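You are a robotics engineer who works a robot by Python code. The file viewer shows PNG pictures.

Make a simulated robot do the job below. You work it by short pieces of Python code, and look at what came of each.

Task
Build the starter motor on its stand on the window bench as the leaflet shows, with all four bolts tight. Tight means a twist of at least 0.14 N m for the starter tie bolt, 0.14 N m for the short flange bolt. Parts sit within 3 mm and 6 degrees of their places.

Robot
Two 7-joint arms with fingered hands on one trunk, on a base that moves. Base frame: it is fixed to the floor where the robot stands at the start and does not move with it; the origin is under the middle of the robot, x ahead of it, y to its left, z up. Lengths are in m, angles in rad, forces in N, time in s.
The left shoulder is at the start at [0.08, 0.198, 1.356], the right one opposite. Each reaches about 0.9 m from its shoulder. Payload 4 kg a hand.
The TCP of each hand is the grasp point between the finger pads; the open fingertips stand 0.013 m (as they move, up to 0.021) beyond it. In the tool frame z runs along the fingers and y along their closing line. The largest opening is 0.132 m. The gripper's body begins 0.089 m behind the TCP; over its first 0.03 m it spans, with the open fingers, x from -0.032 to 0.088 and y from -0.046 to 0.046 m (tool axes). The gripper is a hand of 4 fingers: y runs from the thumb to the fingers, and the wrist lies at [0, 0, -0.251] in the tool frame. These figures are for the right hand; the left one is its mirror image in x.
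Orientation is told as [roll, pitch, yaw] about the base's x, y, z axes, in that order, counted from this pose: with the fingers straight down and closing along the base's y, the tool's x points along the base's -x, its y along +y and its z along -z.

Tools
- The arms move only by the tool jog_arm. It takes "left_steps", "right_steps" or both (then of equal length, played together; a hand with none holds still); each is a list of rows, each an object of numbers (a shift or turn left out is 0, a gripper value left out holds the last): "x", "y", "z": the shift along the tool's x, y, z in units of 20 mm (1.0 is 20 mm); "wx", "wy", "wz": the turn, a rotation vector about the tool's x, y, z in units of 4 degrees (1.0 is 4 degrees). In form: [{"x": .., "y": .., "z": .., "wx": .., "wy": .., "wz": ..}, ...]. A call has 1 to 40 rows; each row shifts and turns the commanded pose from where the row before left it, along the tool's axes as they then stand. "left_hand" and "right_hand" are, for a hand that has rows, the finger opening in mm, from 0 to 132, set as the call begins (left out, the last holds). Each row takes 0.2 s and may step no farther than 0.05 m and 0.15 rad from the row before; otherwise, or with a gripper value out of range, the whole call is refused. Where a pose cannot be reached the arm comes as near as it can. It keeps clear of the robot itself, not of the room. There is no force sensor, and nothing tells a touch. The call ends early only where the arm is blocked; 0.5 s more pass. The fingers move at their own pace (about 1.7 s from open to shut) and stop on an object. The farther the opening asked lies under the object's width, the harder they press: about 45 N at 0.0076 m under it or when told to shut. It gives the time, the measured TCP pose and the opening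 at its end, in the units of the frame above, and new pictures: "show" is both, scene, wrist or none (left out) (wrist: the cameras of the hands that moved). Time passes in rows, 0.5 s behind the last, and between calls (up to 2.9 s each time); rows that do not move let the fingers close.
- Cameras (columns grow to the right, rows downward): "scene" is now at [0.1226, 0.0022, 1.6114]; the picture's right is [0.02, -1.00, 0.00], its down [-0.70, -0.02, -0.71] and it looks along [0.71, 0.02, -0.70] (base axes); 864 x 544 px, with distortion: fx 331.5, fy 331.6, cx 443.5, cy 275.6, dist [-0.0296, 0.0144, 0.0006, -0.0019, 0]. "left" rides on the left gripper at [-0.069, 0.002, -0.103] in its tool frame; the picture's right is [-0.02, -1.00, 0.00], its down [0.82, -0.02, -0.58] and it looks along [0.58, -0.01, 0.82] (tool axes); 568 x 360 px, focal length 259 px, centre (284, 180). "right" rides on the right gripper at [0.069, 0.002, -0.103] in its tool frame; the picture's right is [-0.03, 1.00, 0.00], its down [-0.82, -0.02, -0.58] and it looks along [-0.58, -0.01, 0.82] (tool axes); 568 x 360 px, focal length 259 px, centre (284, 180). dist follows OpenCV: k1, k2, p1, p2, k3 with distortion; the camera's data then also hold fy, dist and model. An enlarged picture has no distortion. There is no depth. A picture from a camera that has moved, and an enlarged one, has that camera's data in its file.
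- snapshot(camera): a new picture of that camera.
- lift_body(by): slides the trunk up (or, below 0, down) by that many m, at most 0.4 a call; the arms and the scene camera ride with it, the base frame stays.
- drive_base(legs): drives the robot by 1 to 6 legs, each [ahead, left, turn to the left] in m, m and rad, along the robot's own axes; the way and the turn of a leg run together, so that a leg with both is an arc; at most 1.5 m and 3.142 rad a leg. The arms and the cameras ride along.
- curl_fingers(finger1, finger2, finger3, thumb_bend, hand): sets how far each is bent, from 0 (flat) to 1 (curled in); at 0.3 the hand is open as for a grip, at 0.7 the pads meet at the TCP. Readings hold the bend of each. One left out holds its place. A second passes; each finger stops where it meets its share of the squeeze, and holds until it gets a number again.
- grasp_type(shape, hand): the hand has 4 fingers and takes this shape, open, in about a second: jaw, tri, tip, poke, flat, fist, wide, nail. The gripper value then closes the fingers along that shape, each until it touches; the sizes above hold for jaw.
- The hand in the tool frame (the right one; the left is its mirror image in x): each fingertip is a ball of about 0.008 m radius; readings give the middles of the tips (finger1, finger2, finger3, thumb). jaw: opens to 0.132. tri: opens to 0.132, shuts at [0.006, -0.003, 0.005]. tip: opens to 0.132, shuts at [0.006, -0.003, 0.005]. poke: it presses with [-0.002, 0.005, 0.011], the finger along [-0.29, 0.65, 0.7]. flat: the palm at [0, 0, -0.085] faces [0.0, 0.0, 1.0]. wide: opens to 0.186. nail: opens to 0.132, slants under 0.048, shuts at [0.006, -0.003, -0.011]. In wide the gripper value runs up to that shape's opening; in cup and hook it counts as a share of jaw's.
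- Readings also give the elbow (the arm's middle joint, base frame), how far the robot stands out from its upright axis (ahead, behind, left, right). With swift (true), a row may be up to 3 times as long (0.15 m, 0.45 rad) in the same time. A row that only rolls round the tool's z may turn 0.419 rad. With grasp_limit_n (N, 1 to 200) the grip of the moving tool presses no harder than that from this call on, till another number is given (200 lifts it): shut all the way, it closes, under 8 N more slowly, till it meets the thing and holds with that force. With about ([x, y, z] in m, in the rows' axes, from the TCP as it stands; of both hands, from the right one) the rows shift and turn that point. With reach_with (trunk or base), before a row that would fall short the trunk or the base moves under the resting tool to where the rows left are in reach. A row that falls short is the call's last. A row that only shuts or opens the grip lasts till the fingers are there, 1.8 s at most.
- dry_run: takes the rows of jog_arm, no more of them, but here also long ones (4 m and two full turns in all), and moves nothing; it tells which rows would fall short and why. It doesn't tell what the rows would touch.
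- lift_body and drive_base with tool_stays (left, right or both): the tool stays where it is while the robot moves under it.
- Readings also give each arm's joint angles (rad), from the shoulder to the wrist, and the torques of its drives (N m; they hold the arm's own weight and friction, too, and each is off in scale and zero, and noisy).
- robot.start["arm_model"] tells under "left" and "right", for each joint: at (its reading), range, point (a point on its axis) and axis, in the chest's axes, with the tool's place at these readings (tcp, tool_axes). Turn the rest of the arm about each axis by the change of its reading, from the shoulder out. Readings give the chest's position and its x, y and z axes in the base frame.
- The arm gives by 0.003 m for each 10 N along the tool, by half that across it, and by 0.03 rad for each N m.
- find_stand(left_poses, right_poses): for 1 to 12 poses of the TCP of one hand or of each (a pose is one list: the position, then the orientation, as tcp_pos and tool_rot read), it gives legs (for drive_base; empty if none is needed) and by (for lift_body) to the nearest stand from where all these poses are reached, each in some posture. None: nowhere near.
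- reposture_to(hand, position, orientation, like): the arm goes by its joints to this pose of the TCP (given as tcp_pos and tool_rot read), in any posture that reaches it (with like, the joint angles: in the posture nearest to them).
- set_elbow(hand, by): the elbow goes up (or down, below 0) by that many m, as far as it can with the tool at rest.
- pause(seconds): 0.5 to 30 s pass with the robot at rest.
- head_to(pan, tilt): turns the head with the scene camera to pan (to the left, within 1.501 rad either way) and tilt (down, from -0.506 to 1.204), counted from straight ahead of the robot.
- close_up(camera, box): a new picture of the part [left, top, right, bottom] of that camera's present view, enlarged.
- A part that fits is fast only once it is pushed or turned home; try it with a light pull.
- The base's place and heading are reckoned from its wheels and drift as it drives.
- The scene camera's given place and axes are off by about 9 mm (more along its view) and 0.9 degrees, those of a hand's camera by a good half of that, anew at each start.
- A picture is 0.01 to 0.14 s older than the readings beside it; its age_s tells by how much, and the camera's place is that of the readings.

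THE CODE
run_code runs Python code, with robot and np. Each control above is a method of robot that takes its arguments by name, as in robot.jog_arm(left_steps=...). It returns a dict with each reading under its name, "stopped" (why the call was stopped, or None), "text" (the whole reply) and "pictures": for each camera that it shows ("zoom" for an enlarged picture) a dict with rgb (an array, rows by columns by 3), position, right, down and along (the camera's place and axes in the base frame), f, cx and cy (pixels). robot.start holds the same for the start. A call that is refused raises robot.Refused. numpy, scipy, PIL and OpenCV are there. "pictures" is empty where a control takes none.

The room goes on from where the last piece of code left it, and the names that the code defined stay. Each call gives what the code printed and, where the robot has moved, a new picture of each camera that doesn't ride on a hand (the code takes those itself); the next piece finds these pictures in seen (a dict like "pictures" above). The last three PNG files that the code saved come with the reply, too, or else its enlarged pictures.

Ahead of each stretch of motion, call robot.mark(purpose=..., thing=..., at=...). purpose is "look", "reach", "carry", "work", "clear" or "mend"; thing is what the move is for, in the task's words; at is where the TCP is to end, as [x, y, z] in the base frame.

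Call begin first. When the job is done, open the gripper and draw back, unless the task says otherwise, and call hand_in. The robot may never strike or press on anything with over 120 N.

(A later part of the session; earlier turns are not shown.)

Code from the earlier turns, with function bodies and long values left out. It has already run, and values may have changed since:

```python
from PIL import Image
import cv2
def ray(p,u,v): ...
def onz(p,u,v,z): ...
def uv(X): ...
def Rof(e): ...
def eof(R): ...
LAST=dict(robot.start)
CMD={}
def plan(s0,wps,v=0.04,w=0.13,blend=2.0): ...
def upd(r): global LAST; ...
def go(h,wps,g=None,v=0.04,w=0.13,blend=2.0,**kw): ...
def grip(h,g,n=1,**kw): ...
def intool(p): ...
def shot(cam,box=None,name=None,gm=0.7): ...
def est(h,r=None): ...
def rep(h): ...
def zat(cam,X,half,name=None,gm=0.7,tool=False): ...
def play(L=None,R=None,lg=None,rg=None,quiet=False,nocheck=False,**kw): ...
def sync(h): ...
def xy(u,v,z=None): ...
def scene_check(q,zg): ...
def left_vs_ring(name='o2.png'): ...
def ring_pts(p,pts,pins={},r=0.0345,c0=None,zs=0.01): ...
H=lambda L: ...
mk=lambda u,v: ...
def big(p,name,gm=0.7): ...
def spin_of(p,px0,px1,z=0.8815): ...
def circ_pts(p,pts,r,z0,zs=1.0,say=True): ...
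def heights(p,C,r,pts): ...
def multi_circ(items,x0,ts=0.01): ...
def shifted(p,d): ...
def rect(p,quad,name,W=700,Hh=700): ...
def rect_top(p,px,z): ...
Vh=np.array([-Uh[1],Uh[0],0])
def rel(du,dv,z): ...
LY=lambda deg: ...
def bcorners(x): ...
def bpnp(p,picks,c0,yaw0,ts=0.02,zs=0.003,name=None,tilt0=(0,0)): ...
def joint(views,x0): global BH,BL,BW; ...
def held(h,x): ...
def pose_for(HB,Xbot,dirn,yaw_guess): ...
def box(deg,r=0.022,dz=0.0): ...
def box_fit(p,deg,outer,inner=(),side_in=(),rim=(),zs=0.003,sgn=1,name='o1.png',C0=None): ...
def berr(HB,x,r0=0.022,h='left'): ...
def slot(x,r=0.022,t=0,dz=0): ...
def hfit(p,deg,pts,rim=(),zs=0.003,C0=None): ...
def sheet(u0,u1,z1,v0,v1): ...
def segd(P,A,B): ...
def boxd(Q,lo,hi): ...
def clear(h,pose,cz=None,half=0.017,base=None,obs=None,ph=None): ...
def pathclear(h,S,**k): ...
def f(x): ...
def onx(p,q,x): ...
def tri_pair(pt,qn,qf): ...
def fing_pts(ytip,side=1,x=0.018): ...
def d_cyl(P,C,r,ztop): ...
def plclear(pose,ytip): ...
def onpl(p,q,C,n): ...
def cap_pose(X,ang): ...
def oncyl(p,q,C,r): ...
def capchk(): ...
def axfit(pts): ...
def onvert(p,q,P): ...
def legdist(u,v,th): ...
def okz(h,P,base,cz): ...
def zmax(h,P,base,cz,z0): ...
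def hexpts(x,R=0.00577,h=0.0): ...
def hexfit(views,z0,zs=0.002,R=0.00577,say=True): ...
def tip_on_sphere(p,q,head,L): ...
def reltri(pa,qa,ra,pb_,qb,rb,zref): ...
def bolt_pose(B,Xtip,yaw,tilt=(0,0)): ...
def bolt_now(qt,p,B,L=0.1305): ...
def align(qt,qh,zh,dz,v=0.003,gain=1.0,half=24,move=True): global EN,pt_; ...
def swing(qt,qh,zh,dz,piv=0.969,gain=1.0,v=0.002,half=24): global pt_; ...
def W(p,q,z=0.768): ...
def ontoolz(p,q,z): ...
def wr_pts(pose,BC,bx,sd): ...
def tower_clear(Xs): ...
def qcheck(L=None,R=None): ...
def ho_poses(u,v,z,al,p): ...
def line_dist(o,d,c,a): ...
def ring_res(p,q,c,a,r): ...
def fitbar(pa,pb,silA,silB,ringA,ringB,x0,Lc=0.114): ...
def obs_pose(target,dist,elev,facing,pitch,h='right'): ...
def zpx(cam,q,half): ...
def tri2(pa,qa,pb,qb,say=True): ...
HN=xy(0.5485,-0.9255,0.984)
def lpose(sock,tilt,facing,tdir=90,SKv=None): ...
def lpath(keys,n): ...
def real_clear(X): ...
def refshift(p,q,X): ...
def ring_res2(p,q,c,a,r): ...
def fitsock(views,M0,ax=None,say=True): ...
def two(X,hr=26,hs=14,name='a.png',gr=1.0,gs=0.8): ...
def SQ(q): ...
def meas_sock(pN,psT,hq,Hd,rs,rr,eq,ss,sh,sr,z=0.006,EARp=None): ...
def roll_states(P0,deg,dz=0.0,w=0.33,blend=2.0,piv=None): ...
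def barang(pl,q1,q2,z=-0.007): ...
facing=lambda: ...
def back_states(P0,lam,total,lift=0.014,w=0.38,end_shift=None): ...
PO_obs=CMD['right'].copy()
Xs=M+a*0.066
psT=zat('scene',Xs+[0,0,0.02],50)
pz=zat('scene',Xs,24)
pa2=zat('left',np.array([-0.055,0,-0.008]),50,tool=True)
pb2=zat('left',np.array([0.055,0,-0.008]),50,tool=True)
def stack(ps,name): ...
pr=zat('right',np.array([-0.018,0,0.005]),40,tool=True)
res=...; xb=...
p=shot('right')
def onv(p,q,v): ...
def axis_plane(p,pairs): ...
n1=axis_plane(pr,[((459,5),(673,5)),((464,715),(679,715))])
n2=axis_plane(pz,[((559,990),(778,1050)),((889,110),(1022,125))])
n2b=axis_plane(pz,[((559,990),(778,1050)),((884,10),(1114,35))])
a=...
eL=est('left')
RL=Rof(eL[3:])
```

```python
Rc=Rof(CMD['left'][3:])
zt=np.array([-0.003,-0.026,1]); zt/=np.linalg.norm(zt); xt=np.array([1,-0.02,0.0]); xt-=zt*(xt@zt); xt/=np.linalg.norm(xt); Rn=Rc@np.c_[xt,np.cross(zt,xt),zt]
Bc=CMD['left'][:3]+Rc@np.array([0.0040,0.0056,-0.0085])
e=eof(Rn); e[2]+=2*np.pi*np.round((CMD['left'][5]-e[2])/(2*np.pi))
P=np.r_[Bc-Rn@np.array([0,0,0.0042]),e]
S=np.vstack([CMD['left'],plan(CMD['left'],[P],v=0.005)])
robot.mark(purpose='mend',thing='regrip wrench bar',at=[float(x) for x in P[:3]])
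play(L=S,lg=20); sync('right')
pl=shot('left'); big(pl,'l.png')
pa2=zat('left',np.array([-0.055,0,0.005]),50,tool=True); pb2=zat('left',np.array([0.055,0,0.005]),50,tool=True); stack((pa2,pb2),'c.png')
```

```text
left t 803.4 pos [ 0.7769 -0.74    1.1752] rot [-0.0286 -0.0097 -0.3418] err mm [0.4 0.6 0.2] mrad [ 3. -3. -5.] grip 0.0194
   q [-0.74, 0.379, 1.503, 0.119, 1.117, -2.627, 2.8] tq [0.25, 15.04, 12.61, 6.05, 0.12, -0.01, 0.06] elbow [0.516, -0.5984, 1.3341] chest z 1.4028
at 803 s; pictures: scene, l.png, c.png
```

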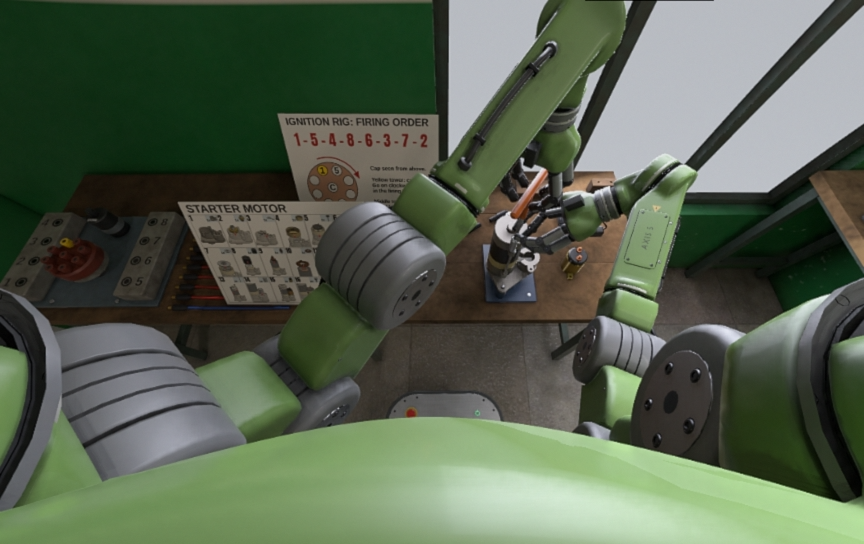

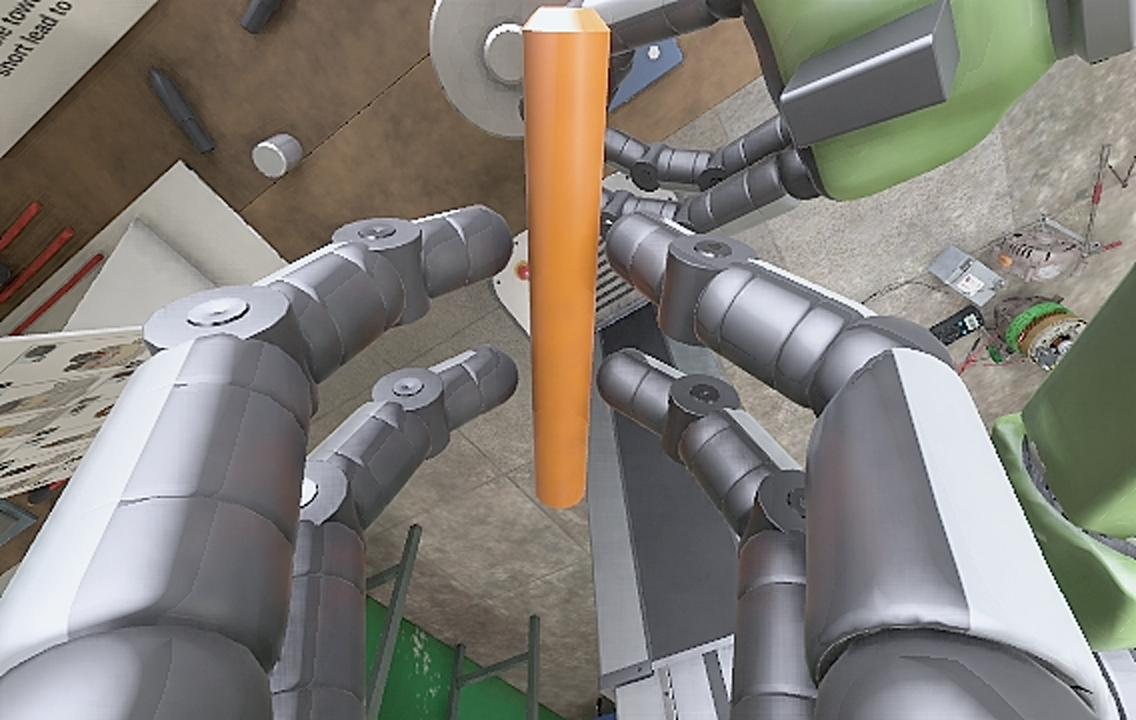

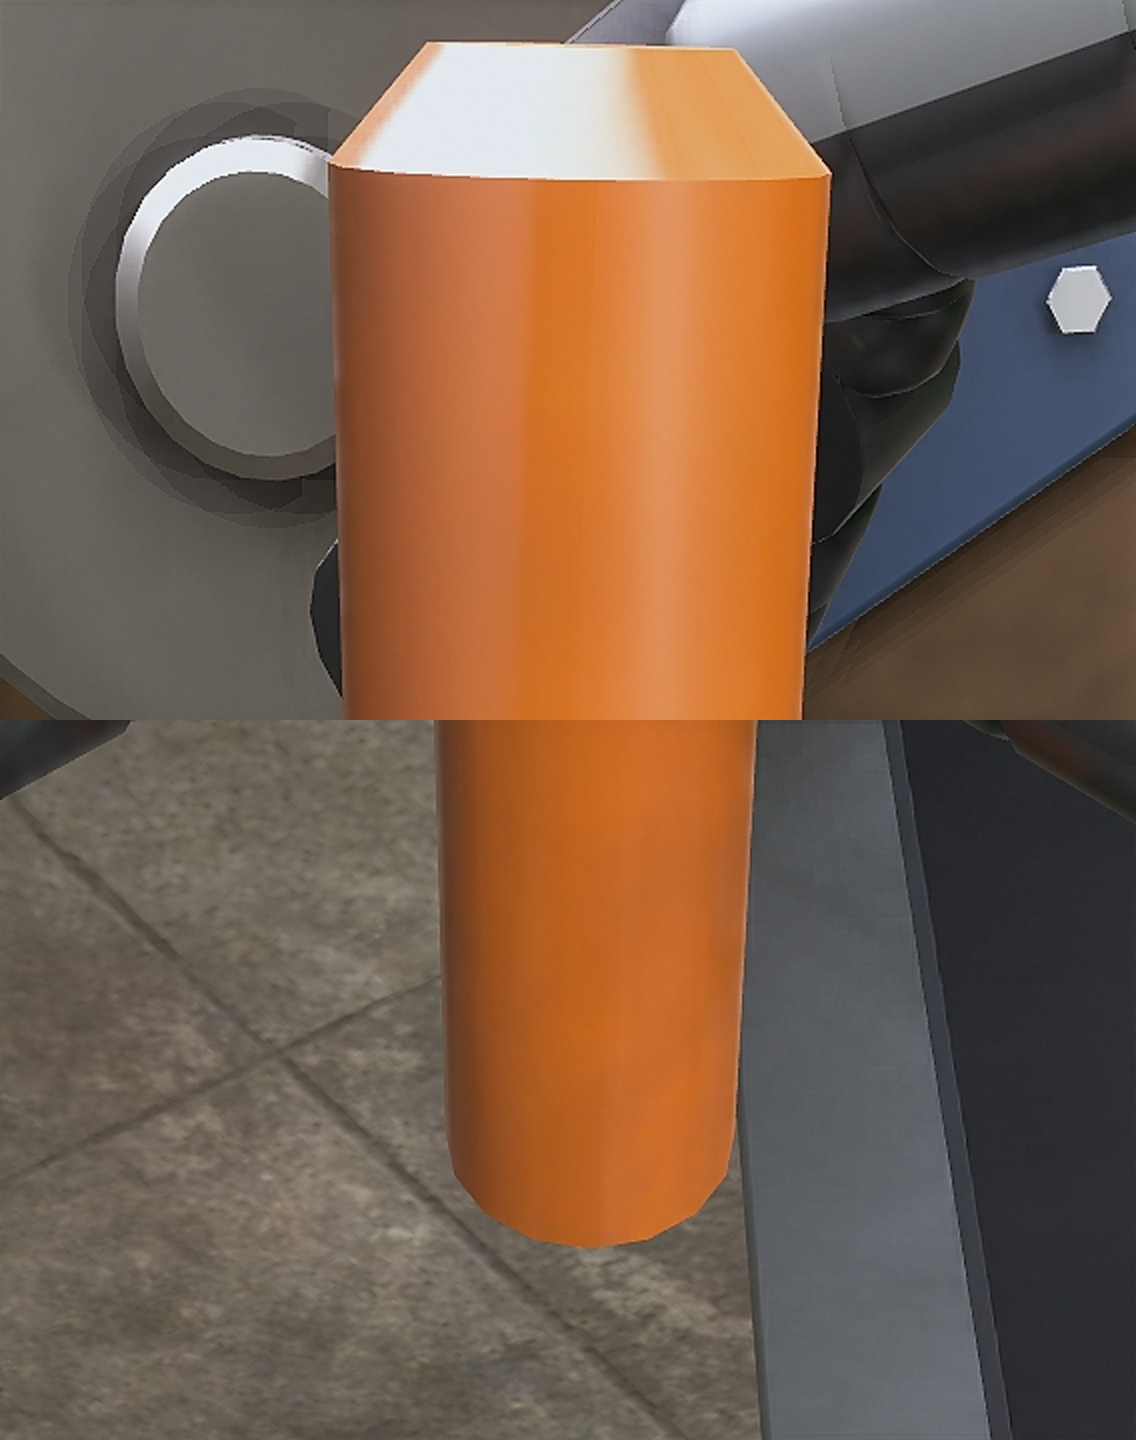

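```python
for Lc in (0.112,0.114):
  xb,res=fitbar(pa2,pb2,[(329,180),(830,190),(343,715),(802,715)],[(436,5),(757,5),(446,400),(737,400)],[(450,175),(600,180),(760,179)],[(530,519),(590,528),(650,519),(696,492)],np.array([0.002,0.004,-0.005,0,0,0.008]),Lc)
  print(xb,np.abs(res).max())
print(LAST['left_fingertips'])
```

```text
[-0.0016 -0.0011 -0.01   -0.0135 -0.0173  0.0065] 1.78
[-0.0005 -0.0011 -0.0084 -0.0136 -0.0174  0.0066] 1.81
[[-0.0181, 0.0178, 0.0054], [0.0177, 0.0184, 0.0049], [0.0181, -0.0178, 0.0052], [-0.0183, -0.0171, 0.0042]]
at 803 s; pictures: none, as the robot has not moved
```

```python
for Lc in (0.112,0.114):
  xb,res=fitbar(pa2,pb2,[(329,180),(830,190),(343,715),(802,715)],[(436,5),(757,5),(446,400),(737,400)],[(450,175),(600,180),(760,179)],[(530,519),(590,528),(650,519),(696,492)],np.array([0.0,-0.001,0.004,0,0,0.0075]),Lc)
  print(xb,np.abs(res).max())
```

```text
[-0.0009 -0.0009  0.0021 -0.0087 -0.0056  0.0074] 0.12
[ 0.0002 -0.0009  0.004  -0.0087 -0.0057  0.0075] 0.12
at 803 s; pictures: none, as the robot has not moved
```

```python
P=CMD['left'].copy(); P[:3]+=Rof(P[3:])@np.array([0,-0.0009,-0.0013]); P[5]+=0.008
go('left',[P],v=0.002,blend=1.0)
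grip('left',3,n=3,grasp_limit_n=30); sync('right')
print(LAST['left_fingertips'])
pl=shot('left'); big(pl,'l.png')
pa2=zat('left',np.array([-0.055,0,0.005]),50,tool=True); pb2=zat('left',np.array([0.055,0,0.005]),50,tool=True); stack((pa2,pb2),'c.png')
```

```text
left t 804.1 pos [ 0.7762 -0.7406  1.1767] rot [-0.0275 -0.0073 -0.3326] err mm [-0.   0.8  0.4] mrad [ 4. -1. -3.] grip 0.0194
   q [-0.742, 0.387, 1.506, 0.106, 1.117, -2.628, 2.812] tq [0.42, 14.78, 12.42, 5.89, 0.11, 0.07, 0.04] elbow [0.5128, -0.5987, 1.3347] chest z 1.4028
left t 806.3 pos [ 0.7759 -0.7416  1.1769] rot [-0.0285 -0.0079 -0.3343] err mm [-0.3 -0.2  0.5] mrad [ 3. -2. -5.] grip 0.0105
   q [-0.744, 0.384, 1.508, 0.108, 1.117, -2.627, 2.81] tq [0.91, 17.76, 15.43, 7.03, 0.14, -0.07, 0.04] elbow [0.5128, -0.5987, 1.3347] chest z 1.4028
[[-0.0187, 0.0125, 0.0038], [0.0183, 0.0123, 0.0041], [0.0179, -0.0105, 0.0041], [-0.019, -0.01, 0.0043]]
at 806 s; pictures: scene, l.png, c.png
```

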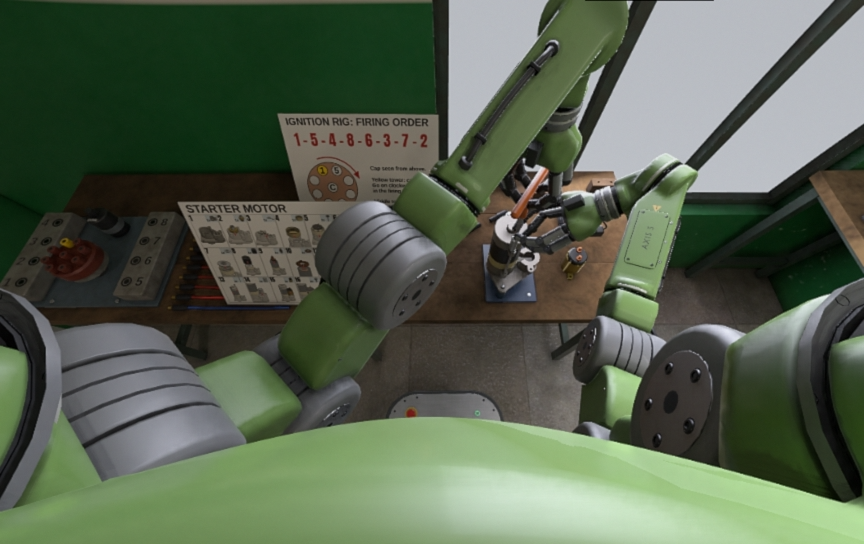

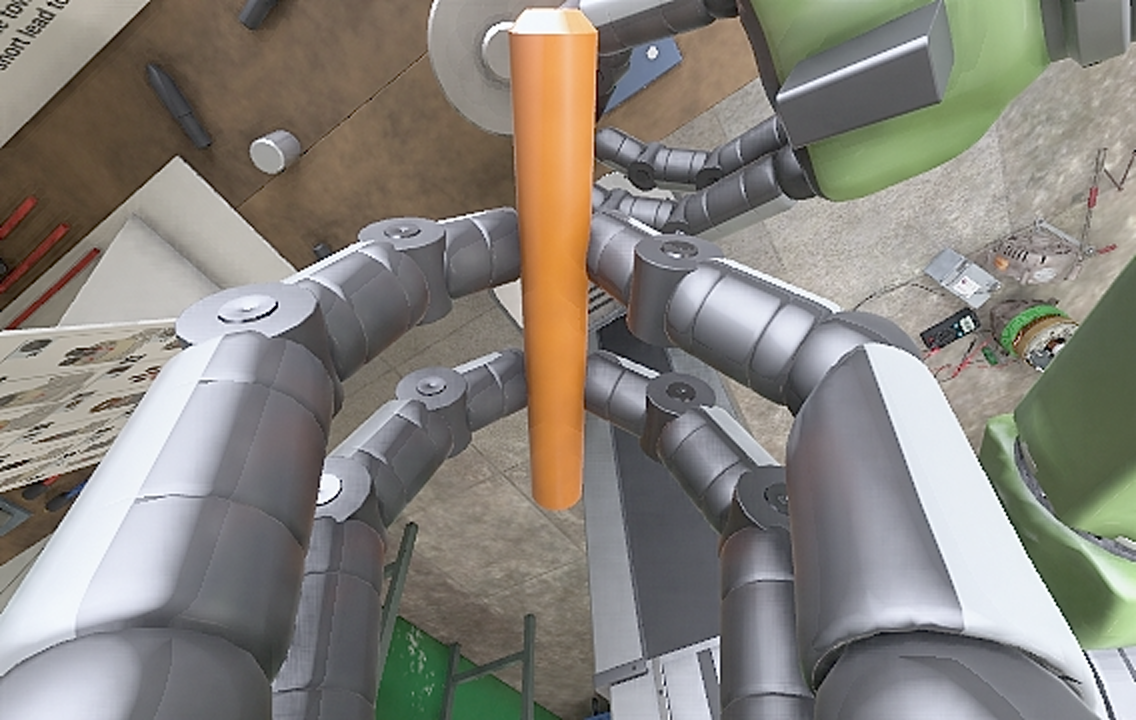

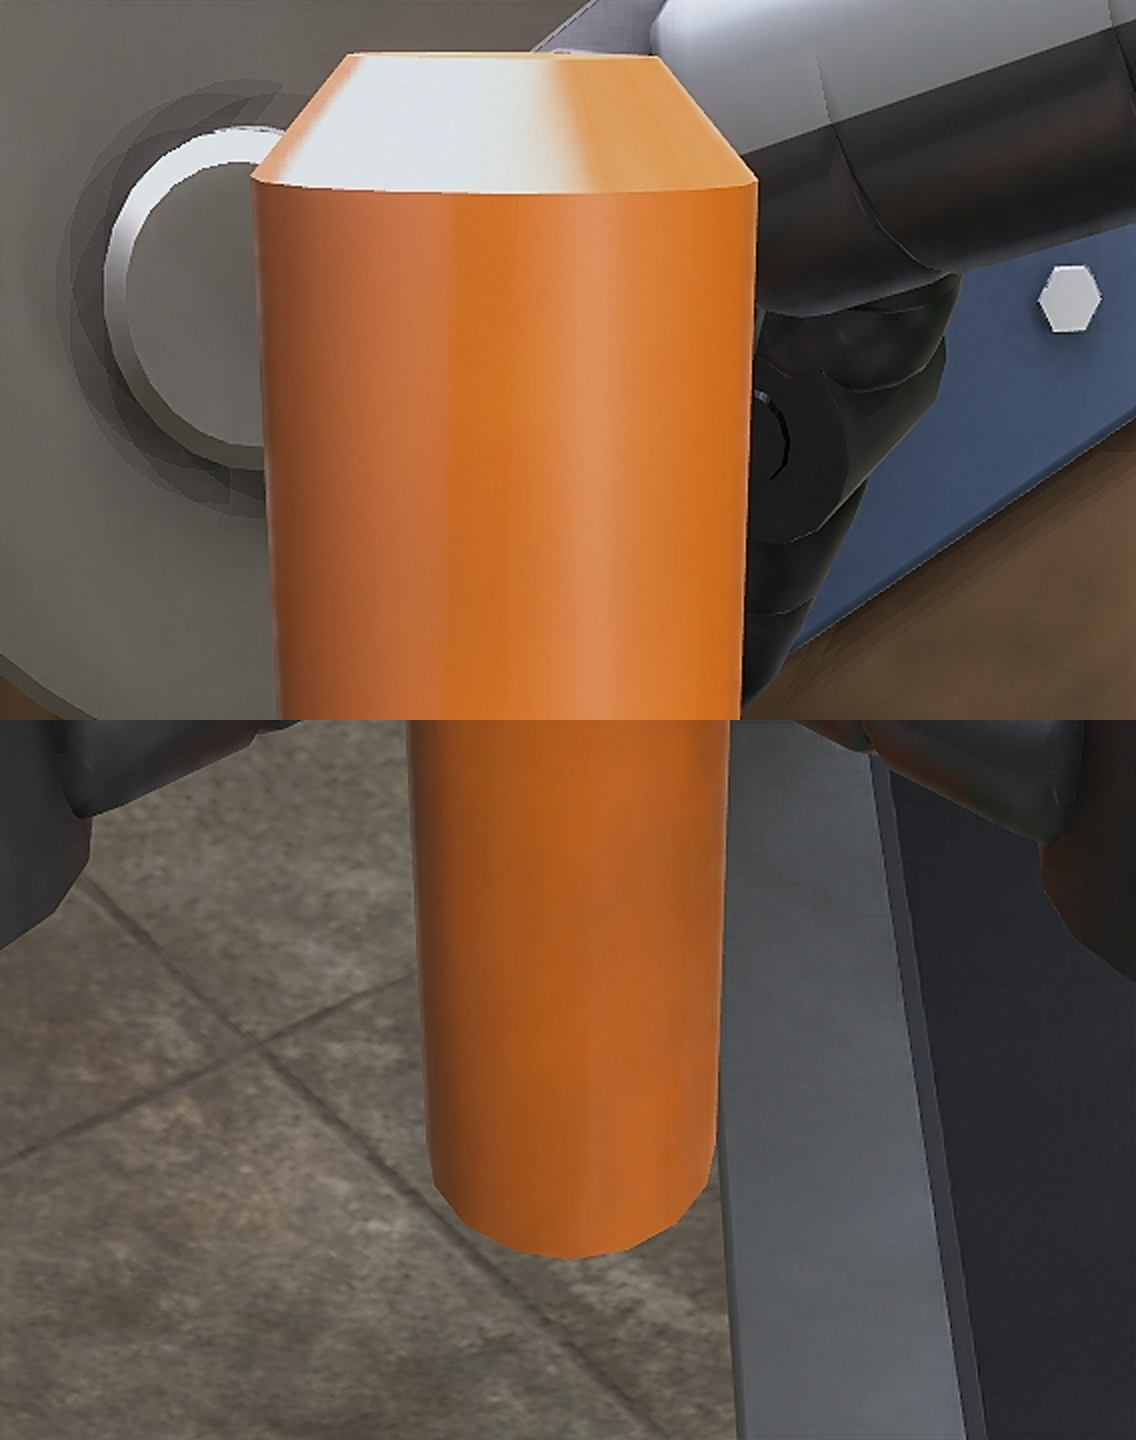

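```python
pre=CMD['right'].copy(); pre[:3]-=0.04*Vh; pre[2]+=0.006
S=np.vstack([CMD['right'],plan(CMD['right'],[(pre,0.014),PO_obs],v=0.02,w=0.1)])
robot.mark(purpose='clear',thing='wrench shaft',at=[float(x) for x in PO_obs[:3]])
play(R=S,rg=100); sync('left'); rep('left')
print(LAST['left_fingertips'])
pN,psT=two(HN+[0,0,0.003]); pl=shot('left'); big(pl,'l.png')
```

```text
right t 810.1 pos [ 0.8534 -0.8385  1.0346] rot [ 0.0023 -0.495   1.8386] err mm [ 0.2  0.  -0.3] mrad [ 3. -2. -1.] grip 0.0998
   q [0.419, -0.093, 1.29, 0.653, 2.489, 2.702, -1.391] tq [-0.8, 11.14, 12.63, 5.37, 0.44, 0.54, 0.01] elbow [0.582, -0.9056, 1.211] chest z 1.4028
left t 810.1 pos [ 0.7762 -0.7406  1.1773] rot [-0.0282 -0.0067 -0.333 ] err mm [0. 0. 0.] mrad [0. 0. 0.] grip 0.0003
   q [-0.742, 0.387, 1.511, 0.101, 1.119, -2.63, 2.813] tq [0.29, 16.24, 13.28, 6.68, 0.09, 0.11, 0.04] elbow [0.5149, -0.5974, 1.338] chest z 1.4028
[[-0.0176, 0.0068, 0.0056], [0.0173, 0.0073, 0.0056], [0.0179, -0.0069, 0.0048], [-0.0179, -0.0072, 0.0046]]
at 810 s; pictures: scene, a.png, l.png
```

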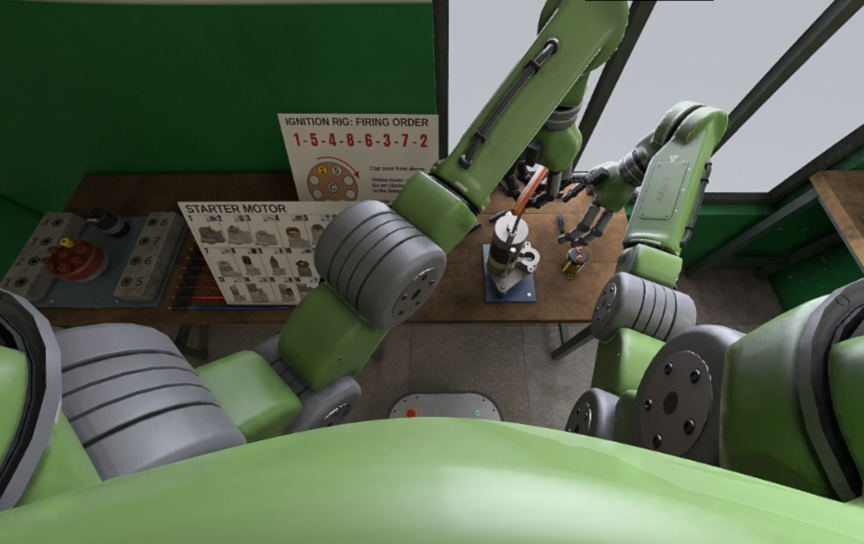

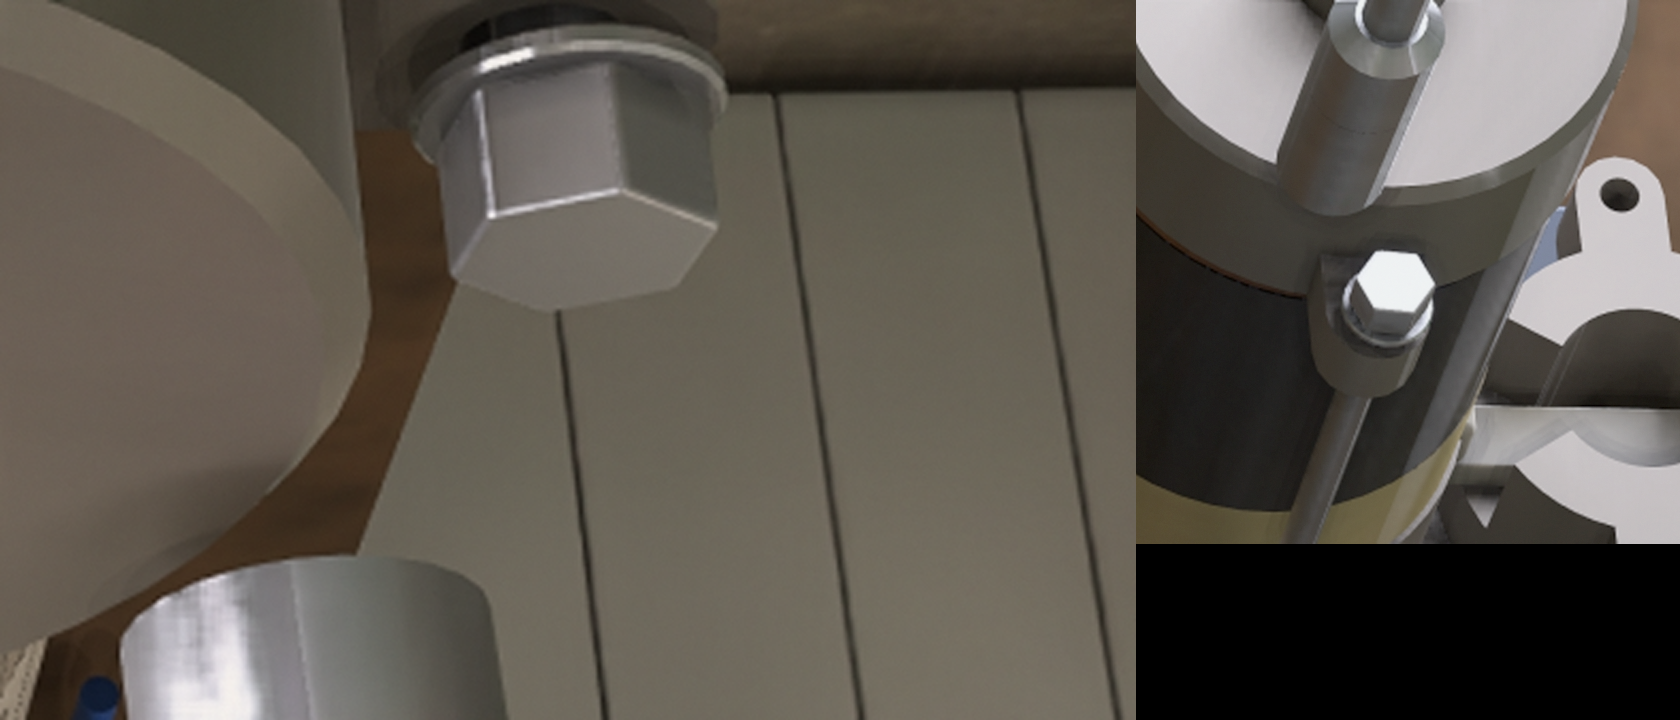

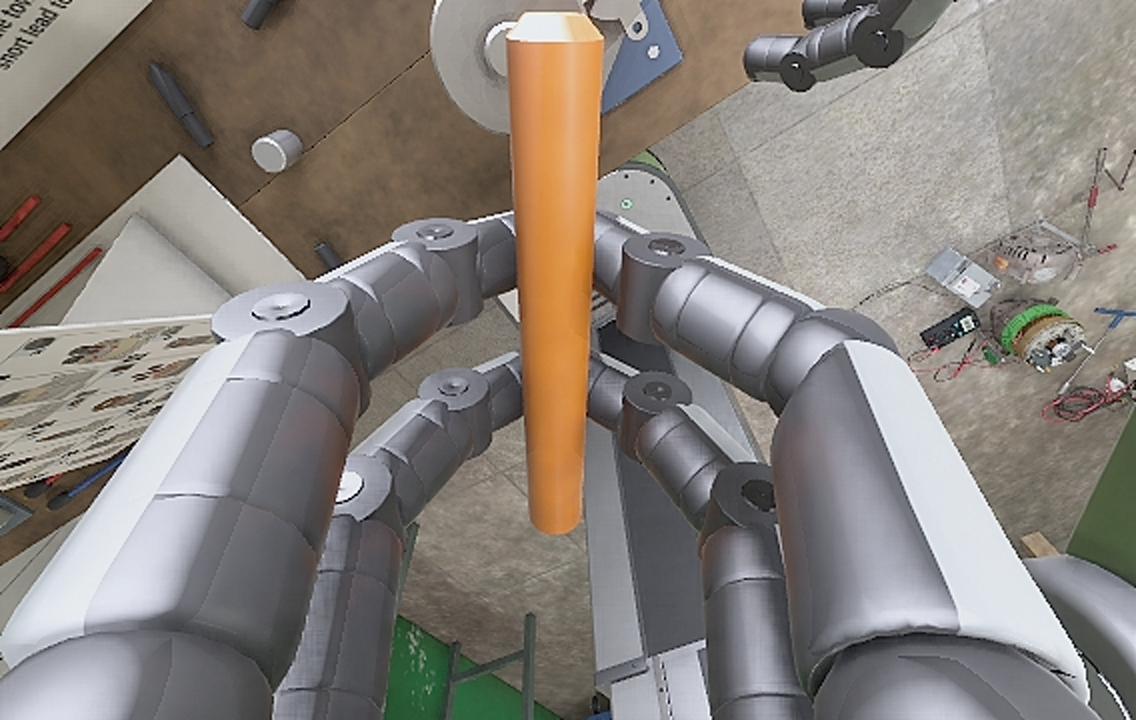

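```python
upd(robot.curl_fingers(finger1=0.69,finger2=0.69,finger3=0.69,thumb_bend=0.69,hand='left')); sync('left'); sync('right')
print(LAST['left_bend'],LAST['left_fingertips'],LAST['left_grip_width'])
P=np.r_[xy(0.5444,-0.9278,1.1712),0,0,LY(144)]; P[5]+=2*np.pi*np.round((CMD['left'][5]-P[5])/(2*np.pi))
m=P.copy(); m[2]+=0.006
robot.mark(purpose='work',thing='socket onto near tie bolt',at=[float(x) for x in P[:3]])
go('left',[(m,0.004,0.012),(P,0.003)],blend=1.5); sync('right')
print(LAST['left_bend'],LAST['left_fingertips'],LAST['left_grip_width'],uv(est('left')[:3]))
ims=[]
for k in range(2):
    if k: upd(robot.pause(seconds=0.6))
    p=zat('right',HN+[0,0,0.003],26); ims.append(p['rgb']); print(LAST['t'],LAST['left_fingertips'])
Image.fromarray(np.hstack(ims)).save('b.png')
pN,psT=two(HN+[0,0,0.003])
```

```text
[0.72, 0.7, 0.7, 0.7] [[-0.0183, 0.004, 0.0053], [0.0177, 0.0062, 0.006], [0.0183, -0.0056, 0.006], [-0.0182, -0.0085, 0.0066]] 0.0003
left t 814.5 pos [ 0.7731 -0.7488  1.1715] rot [-0.0007 -0.0023 -0.3542] err mm [ 0.6 -0.2  0.3] mrad [-1. -2.  1.] grip 0.004
   q [-0.773, 0.389, 1.489, 0.112, 1.084, -2.625, 2.806] tq [0.7, 15.52, 14.06, 6.6, 0.1, 0.04, 0.03] elbow [0.5135, -0.6045, 1.3341] chest z 1.4028
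[0.69, 0.69, 0.69, 0.7] [[-0.0178, 0.0092, 0.0053], [0.0184, 0.0103, 0.0058], [0.0177, -0.0089, 0.0052], [-0.0186, -0.0102, 0.0064]] 0.004 [ 0.5449 -0.9282  1.1715]
814.5 [[-0.0178, 0.0092, 0.0053], [0.0184, 0.0103, 0.0058], [0.0177, -0.0089, 0.0052], [-0.0186, -0.0102, 0.0064]]
815.1 [[-0.0182, 0.0116, 0.0051], [0.0176, 0.0116, 0.0049], [0.0187, -0.0111, 0.0058], [-0.0172, -0.0114, 0.0034]]
at 815 s; pictures: scene, b.png, a.png
```

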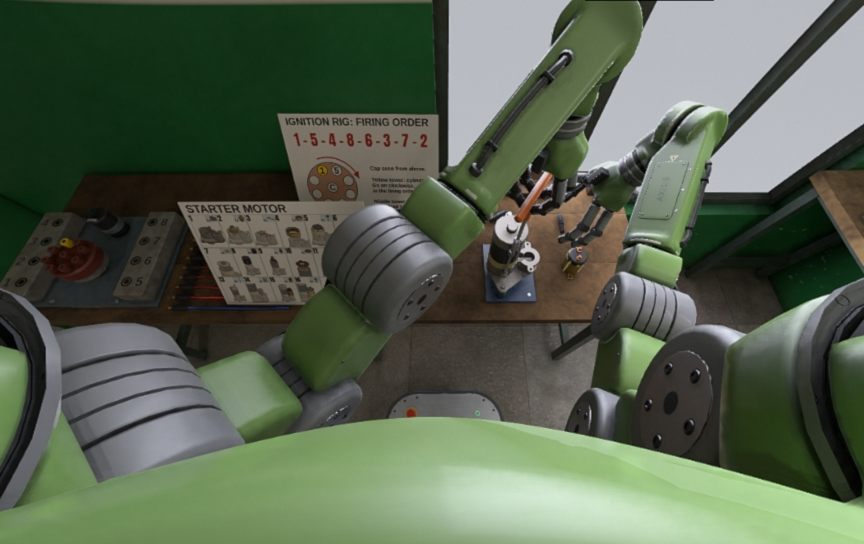

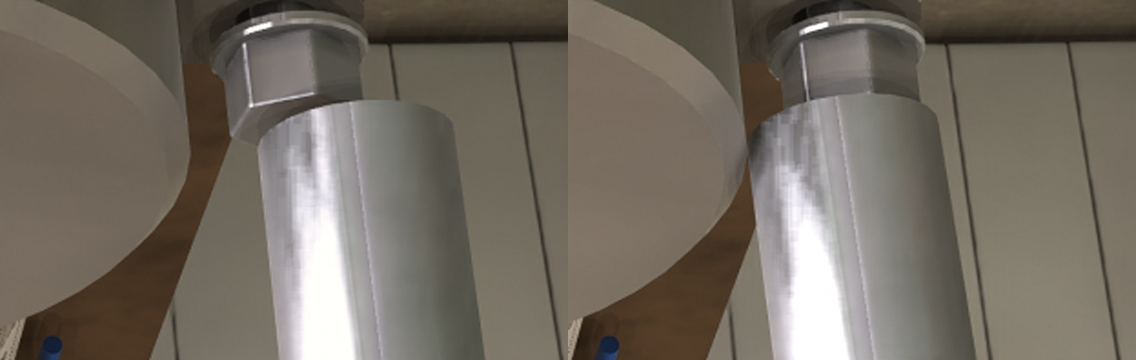

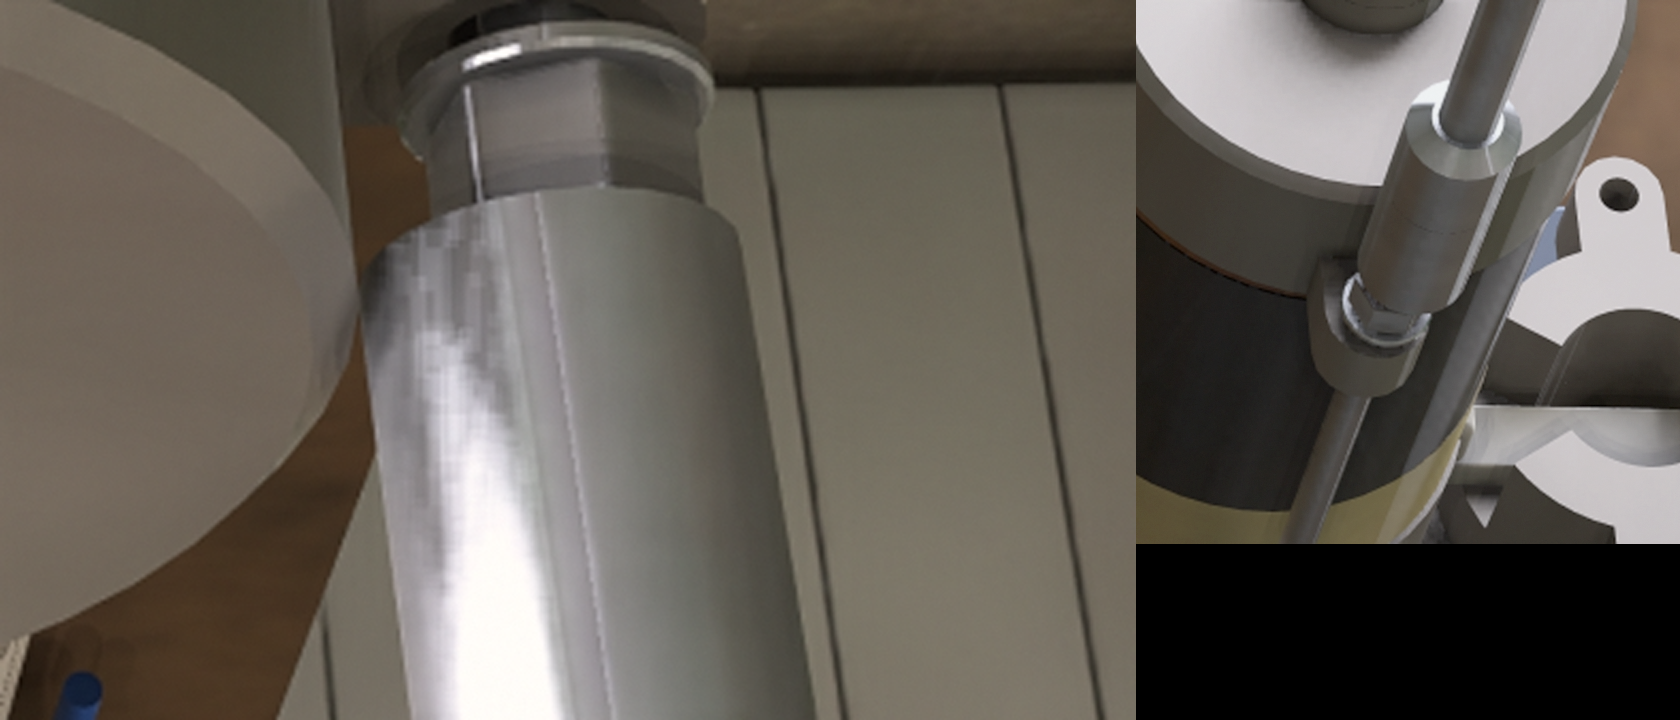

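```python
def tipy(h='left'): return [round(t[1]*1000,1) for t in LAST[h+'_fingertips']]
print(LAST['left_bend'],LAST['left_grip_width'])
ims=[]
for k in range(4):
    upd(robot.pause(seconds=0.5))
    p=zat('right',HN+[0,0,0.003],26); ims.append(p['rgb']); print(LAST['t'],tipy(),LAST['left_bend'],LAST['left_grip_width'])
    if np.mean(np.abs(tipy()))>12.2: break
while len(ims)<4: ims.append(ims[-1]*0)
Image.fromarray(np.vstack([np.hstack(ims[:2]),np.hstack(ims[2:])])).save('b.png')
pl=shot('left'); big(pl,'l.png')
```

```text
[0.68, 0.69, 0.68, 0.67] 0.0065
815.6 [7.3, 8.2, -8.6, -8.0] [0.7, 0.7, 0.7, 0.7] 0.0
816.1 [13.1, 12.1, -11.7, -13.8] [0.67, 0.68, 0.67, 0.64] 0.0124
at 816 s; pictures: scene, b.png, l.png
```

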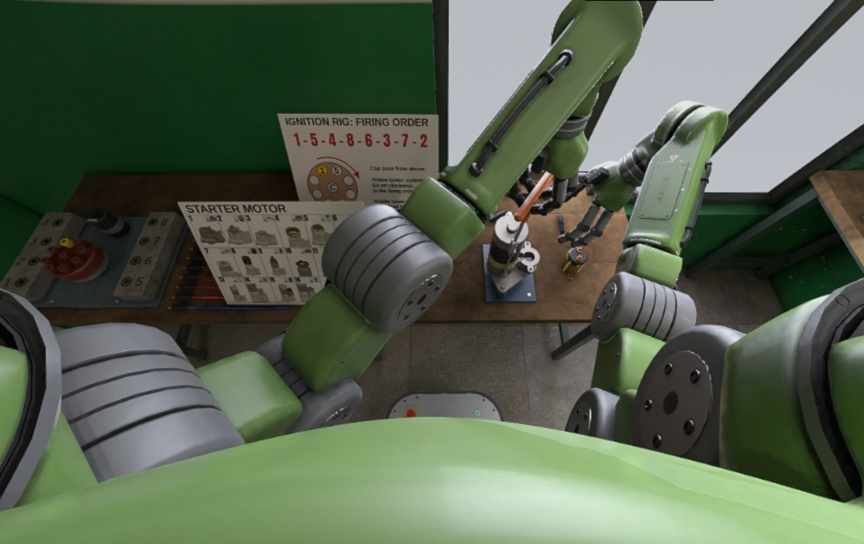

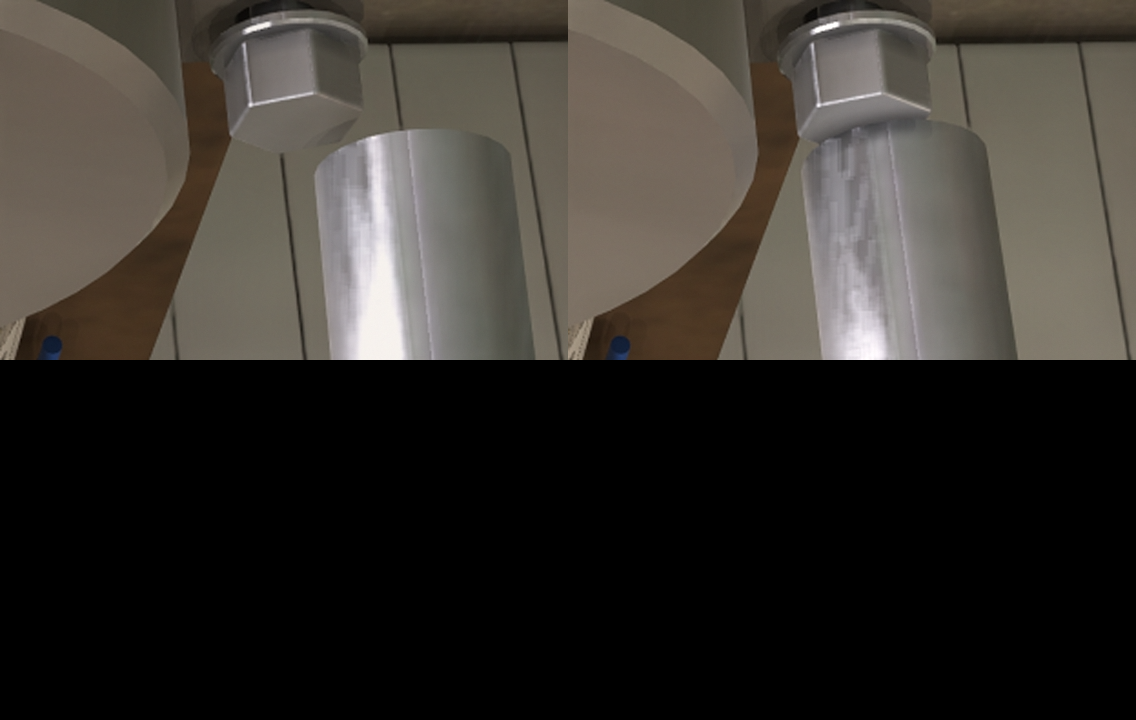

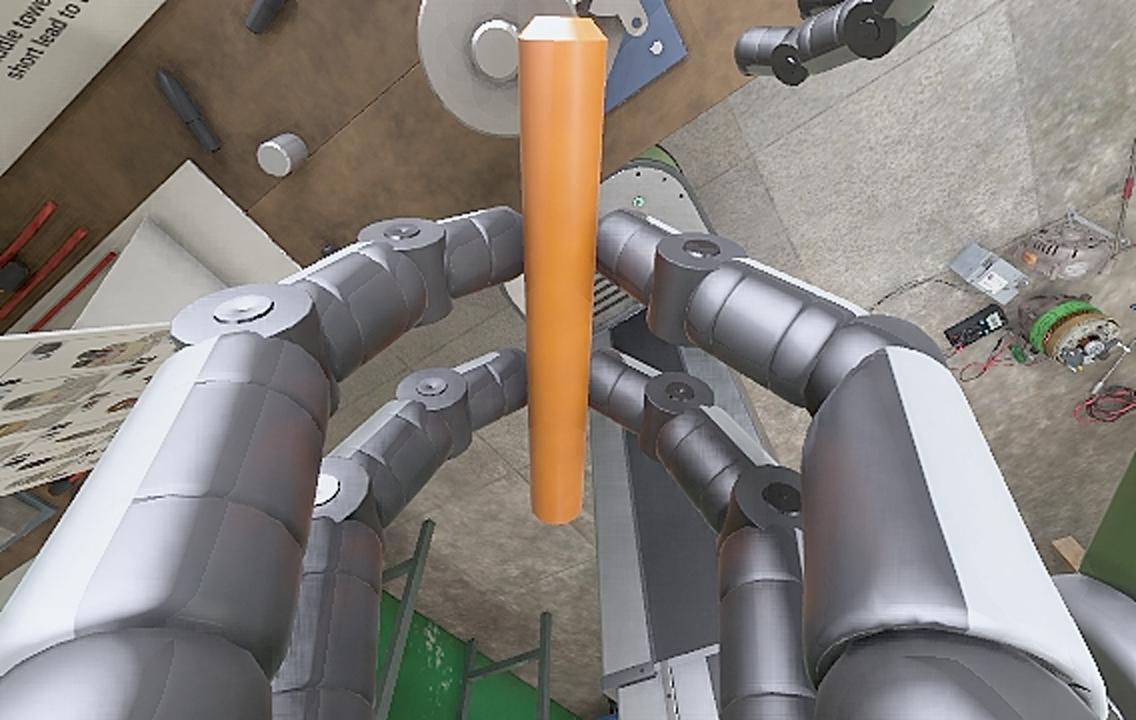

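```python
robot.mark(purpose='mend',thing='close fingers under wrench bar',at=[float(x) for x in CMD['left'][:3]])
grip('left',3,n=1,grasp_limit_n=30); sync('right')
print(LAST['t'],tipy(),LAST['left_bend'])
pN,psT=two(HN+[0,0,0.003],hr=34); pl=shot('left'); big(pl,'l.png')
```

```text
left t 816.8 pos [ 0.7739 -0.7493  1.1712] rot [-0.0014 -0.0035 -0.3543] err mm [ 1.3 -0.7 -0. ] mrad [-1. -3.  1.] grip 0.0063
   q [-0.773, 0.391, 1.485, 0.113, 1.082, -2.621, 2.803] tq [0.47, 15.08, 13.84, 6.64, 0.06, 0.08, 0.03] elbow [0.5124, -0.6024, 1.3345] chest z 1.4028
816.8 [10.7, 12.1, -11.0, -13.4] [0.68, 0.68, 0.68, 0.68]
at 817 s; pictures: scene, a.png, l.png
```

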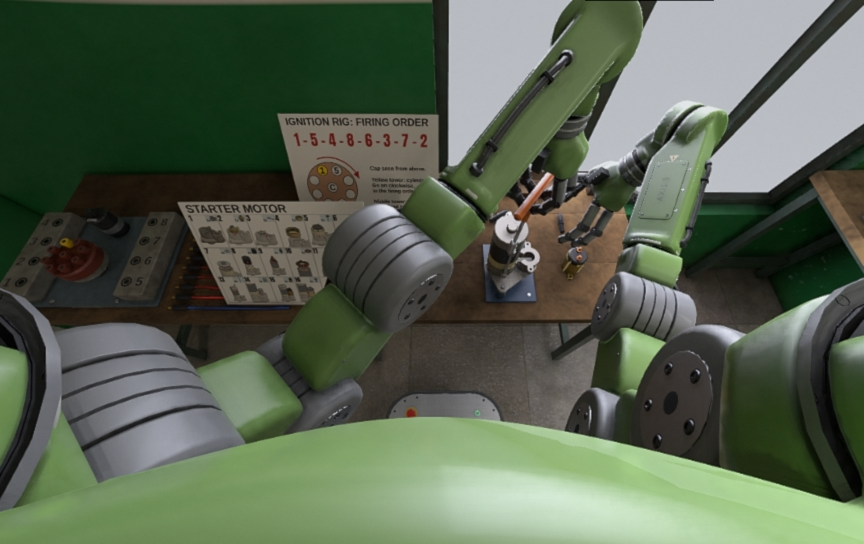

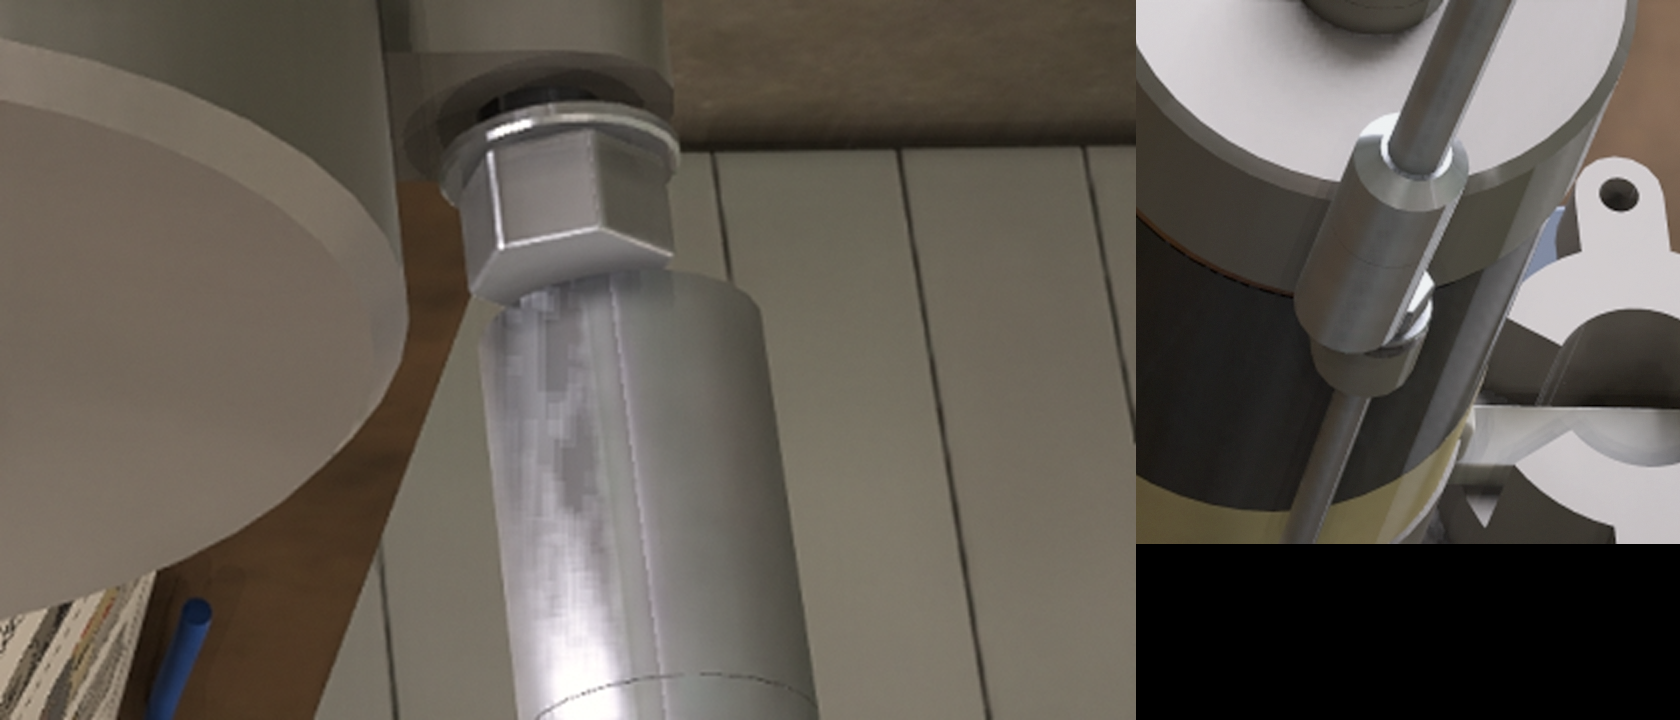

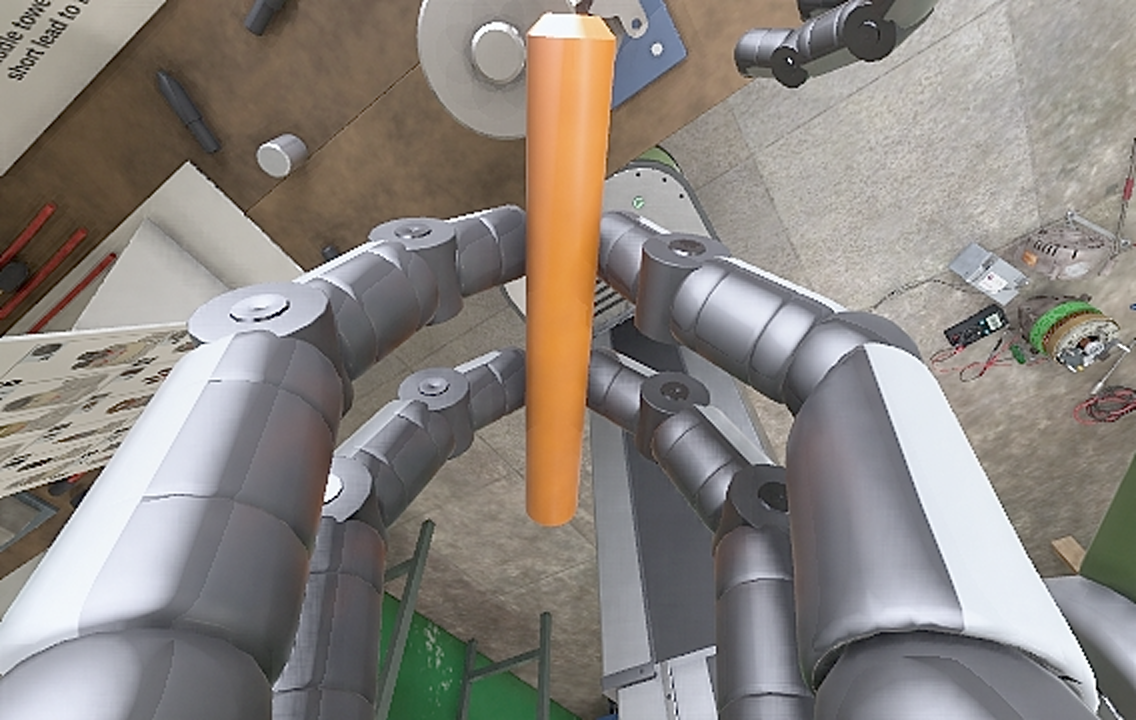

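```python
for k in range(2):
    upd(robot.pause(seconds=1.0)); print(LAST['t'],tipy(),LAST['left_bend'])
sync('left'); sync('right')
pN,psT=two(HN+[0,0,0.003],hr=30); pl=shot('left'); big(pl,'l.png')
```

```text
817.8 [5.0, 5.0, -5.4, -8.8] [0.71, 0.71, 0.72, 0.68]
818.9 [11.0, 11.2, -9.8, -9.6] [0.68, 0.69, 0.69, 0.68]
at 819 s; pictures: scene, a.png, l.png
```

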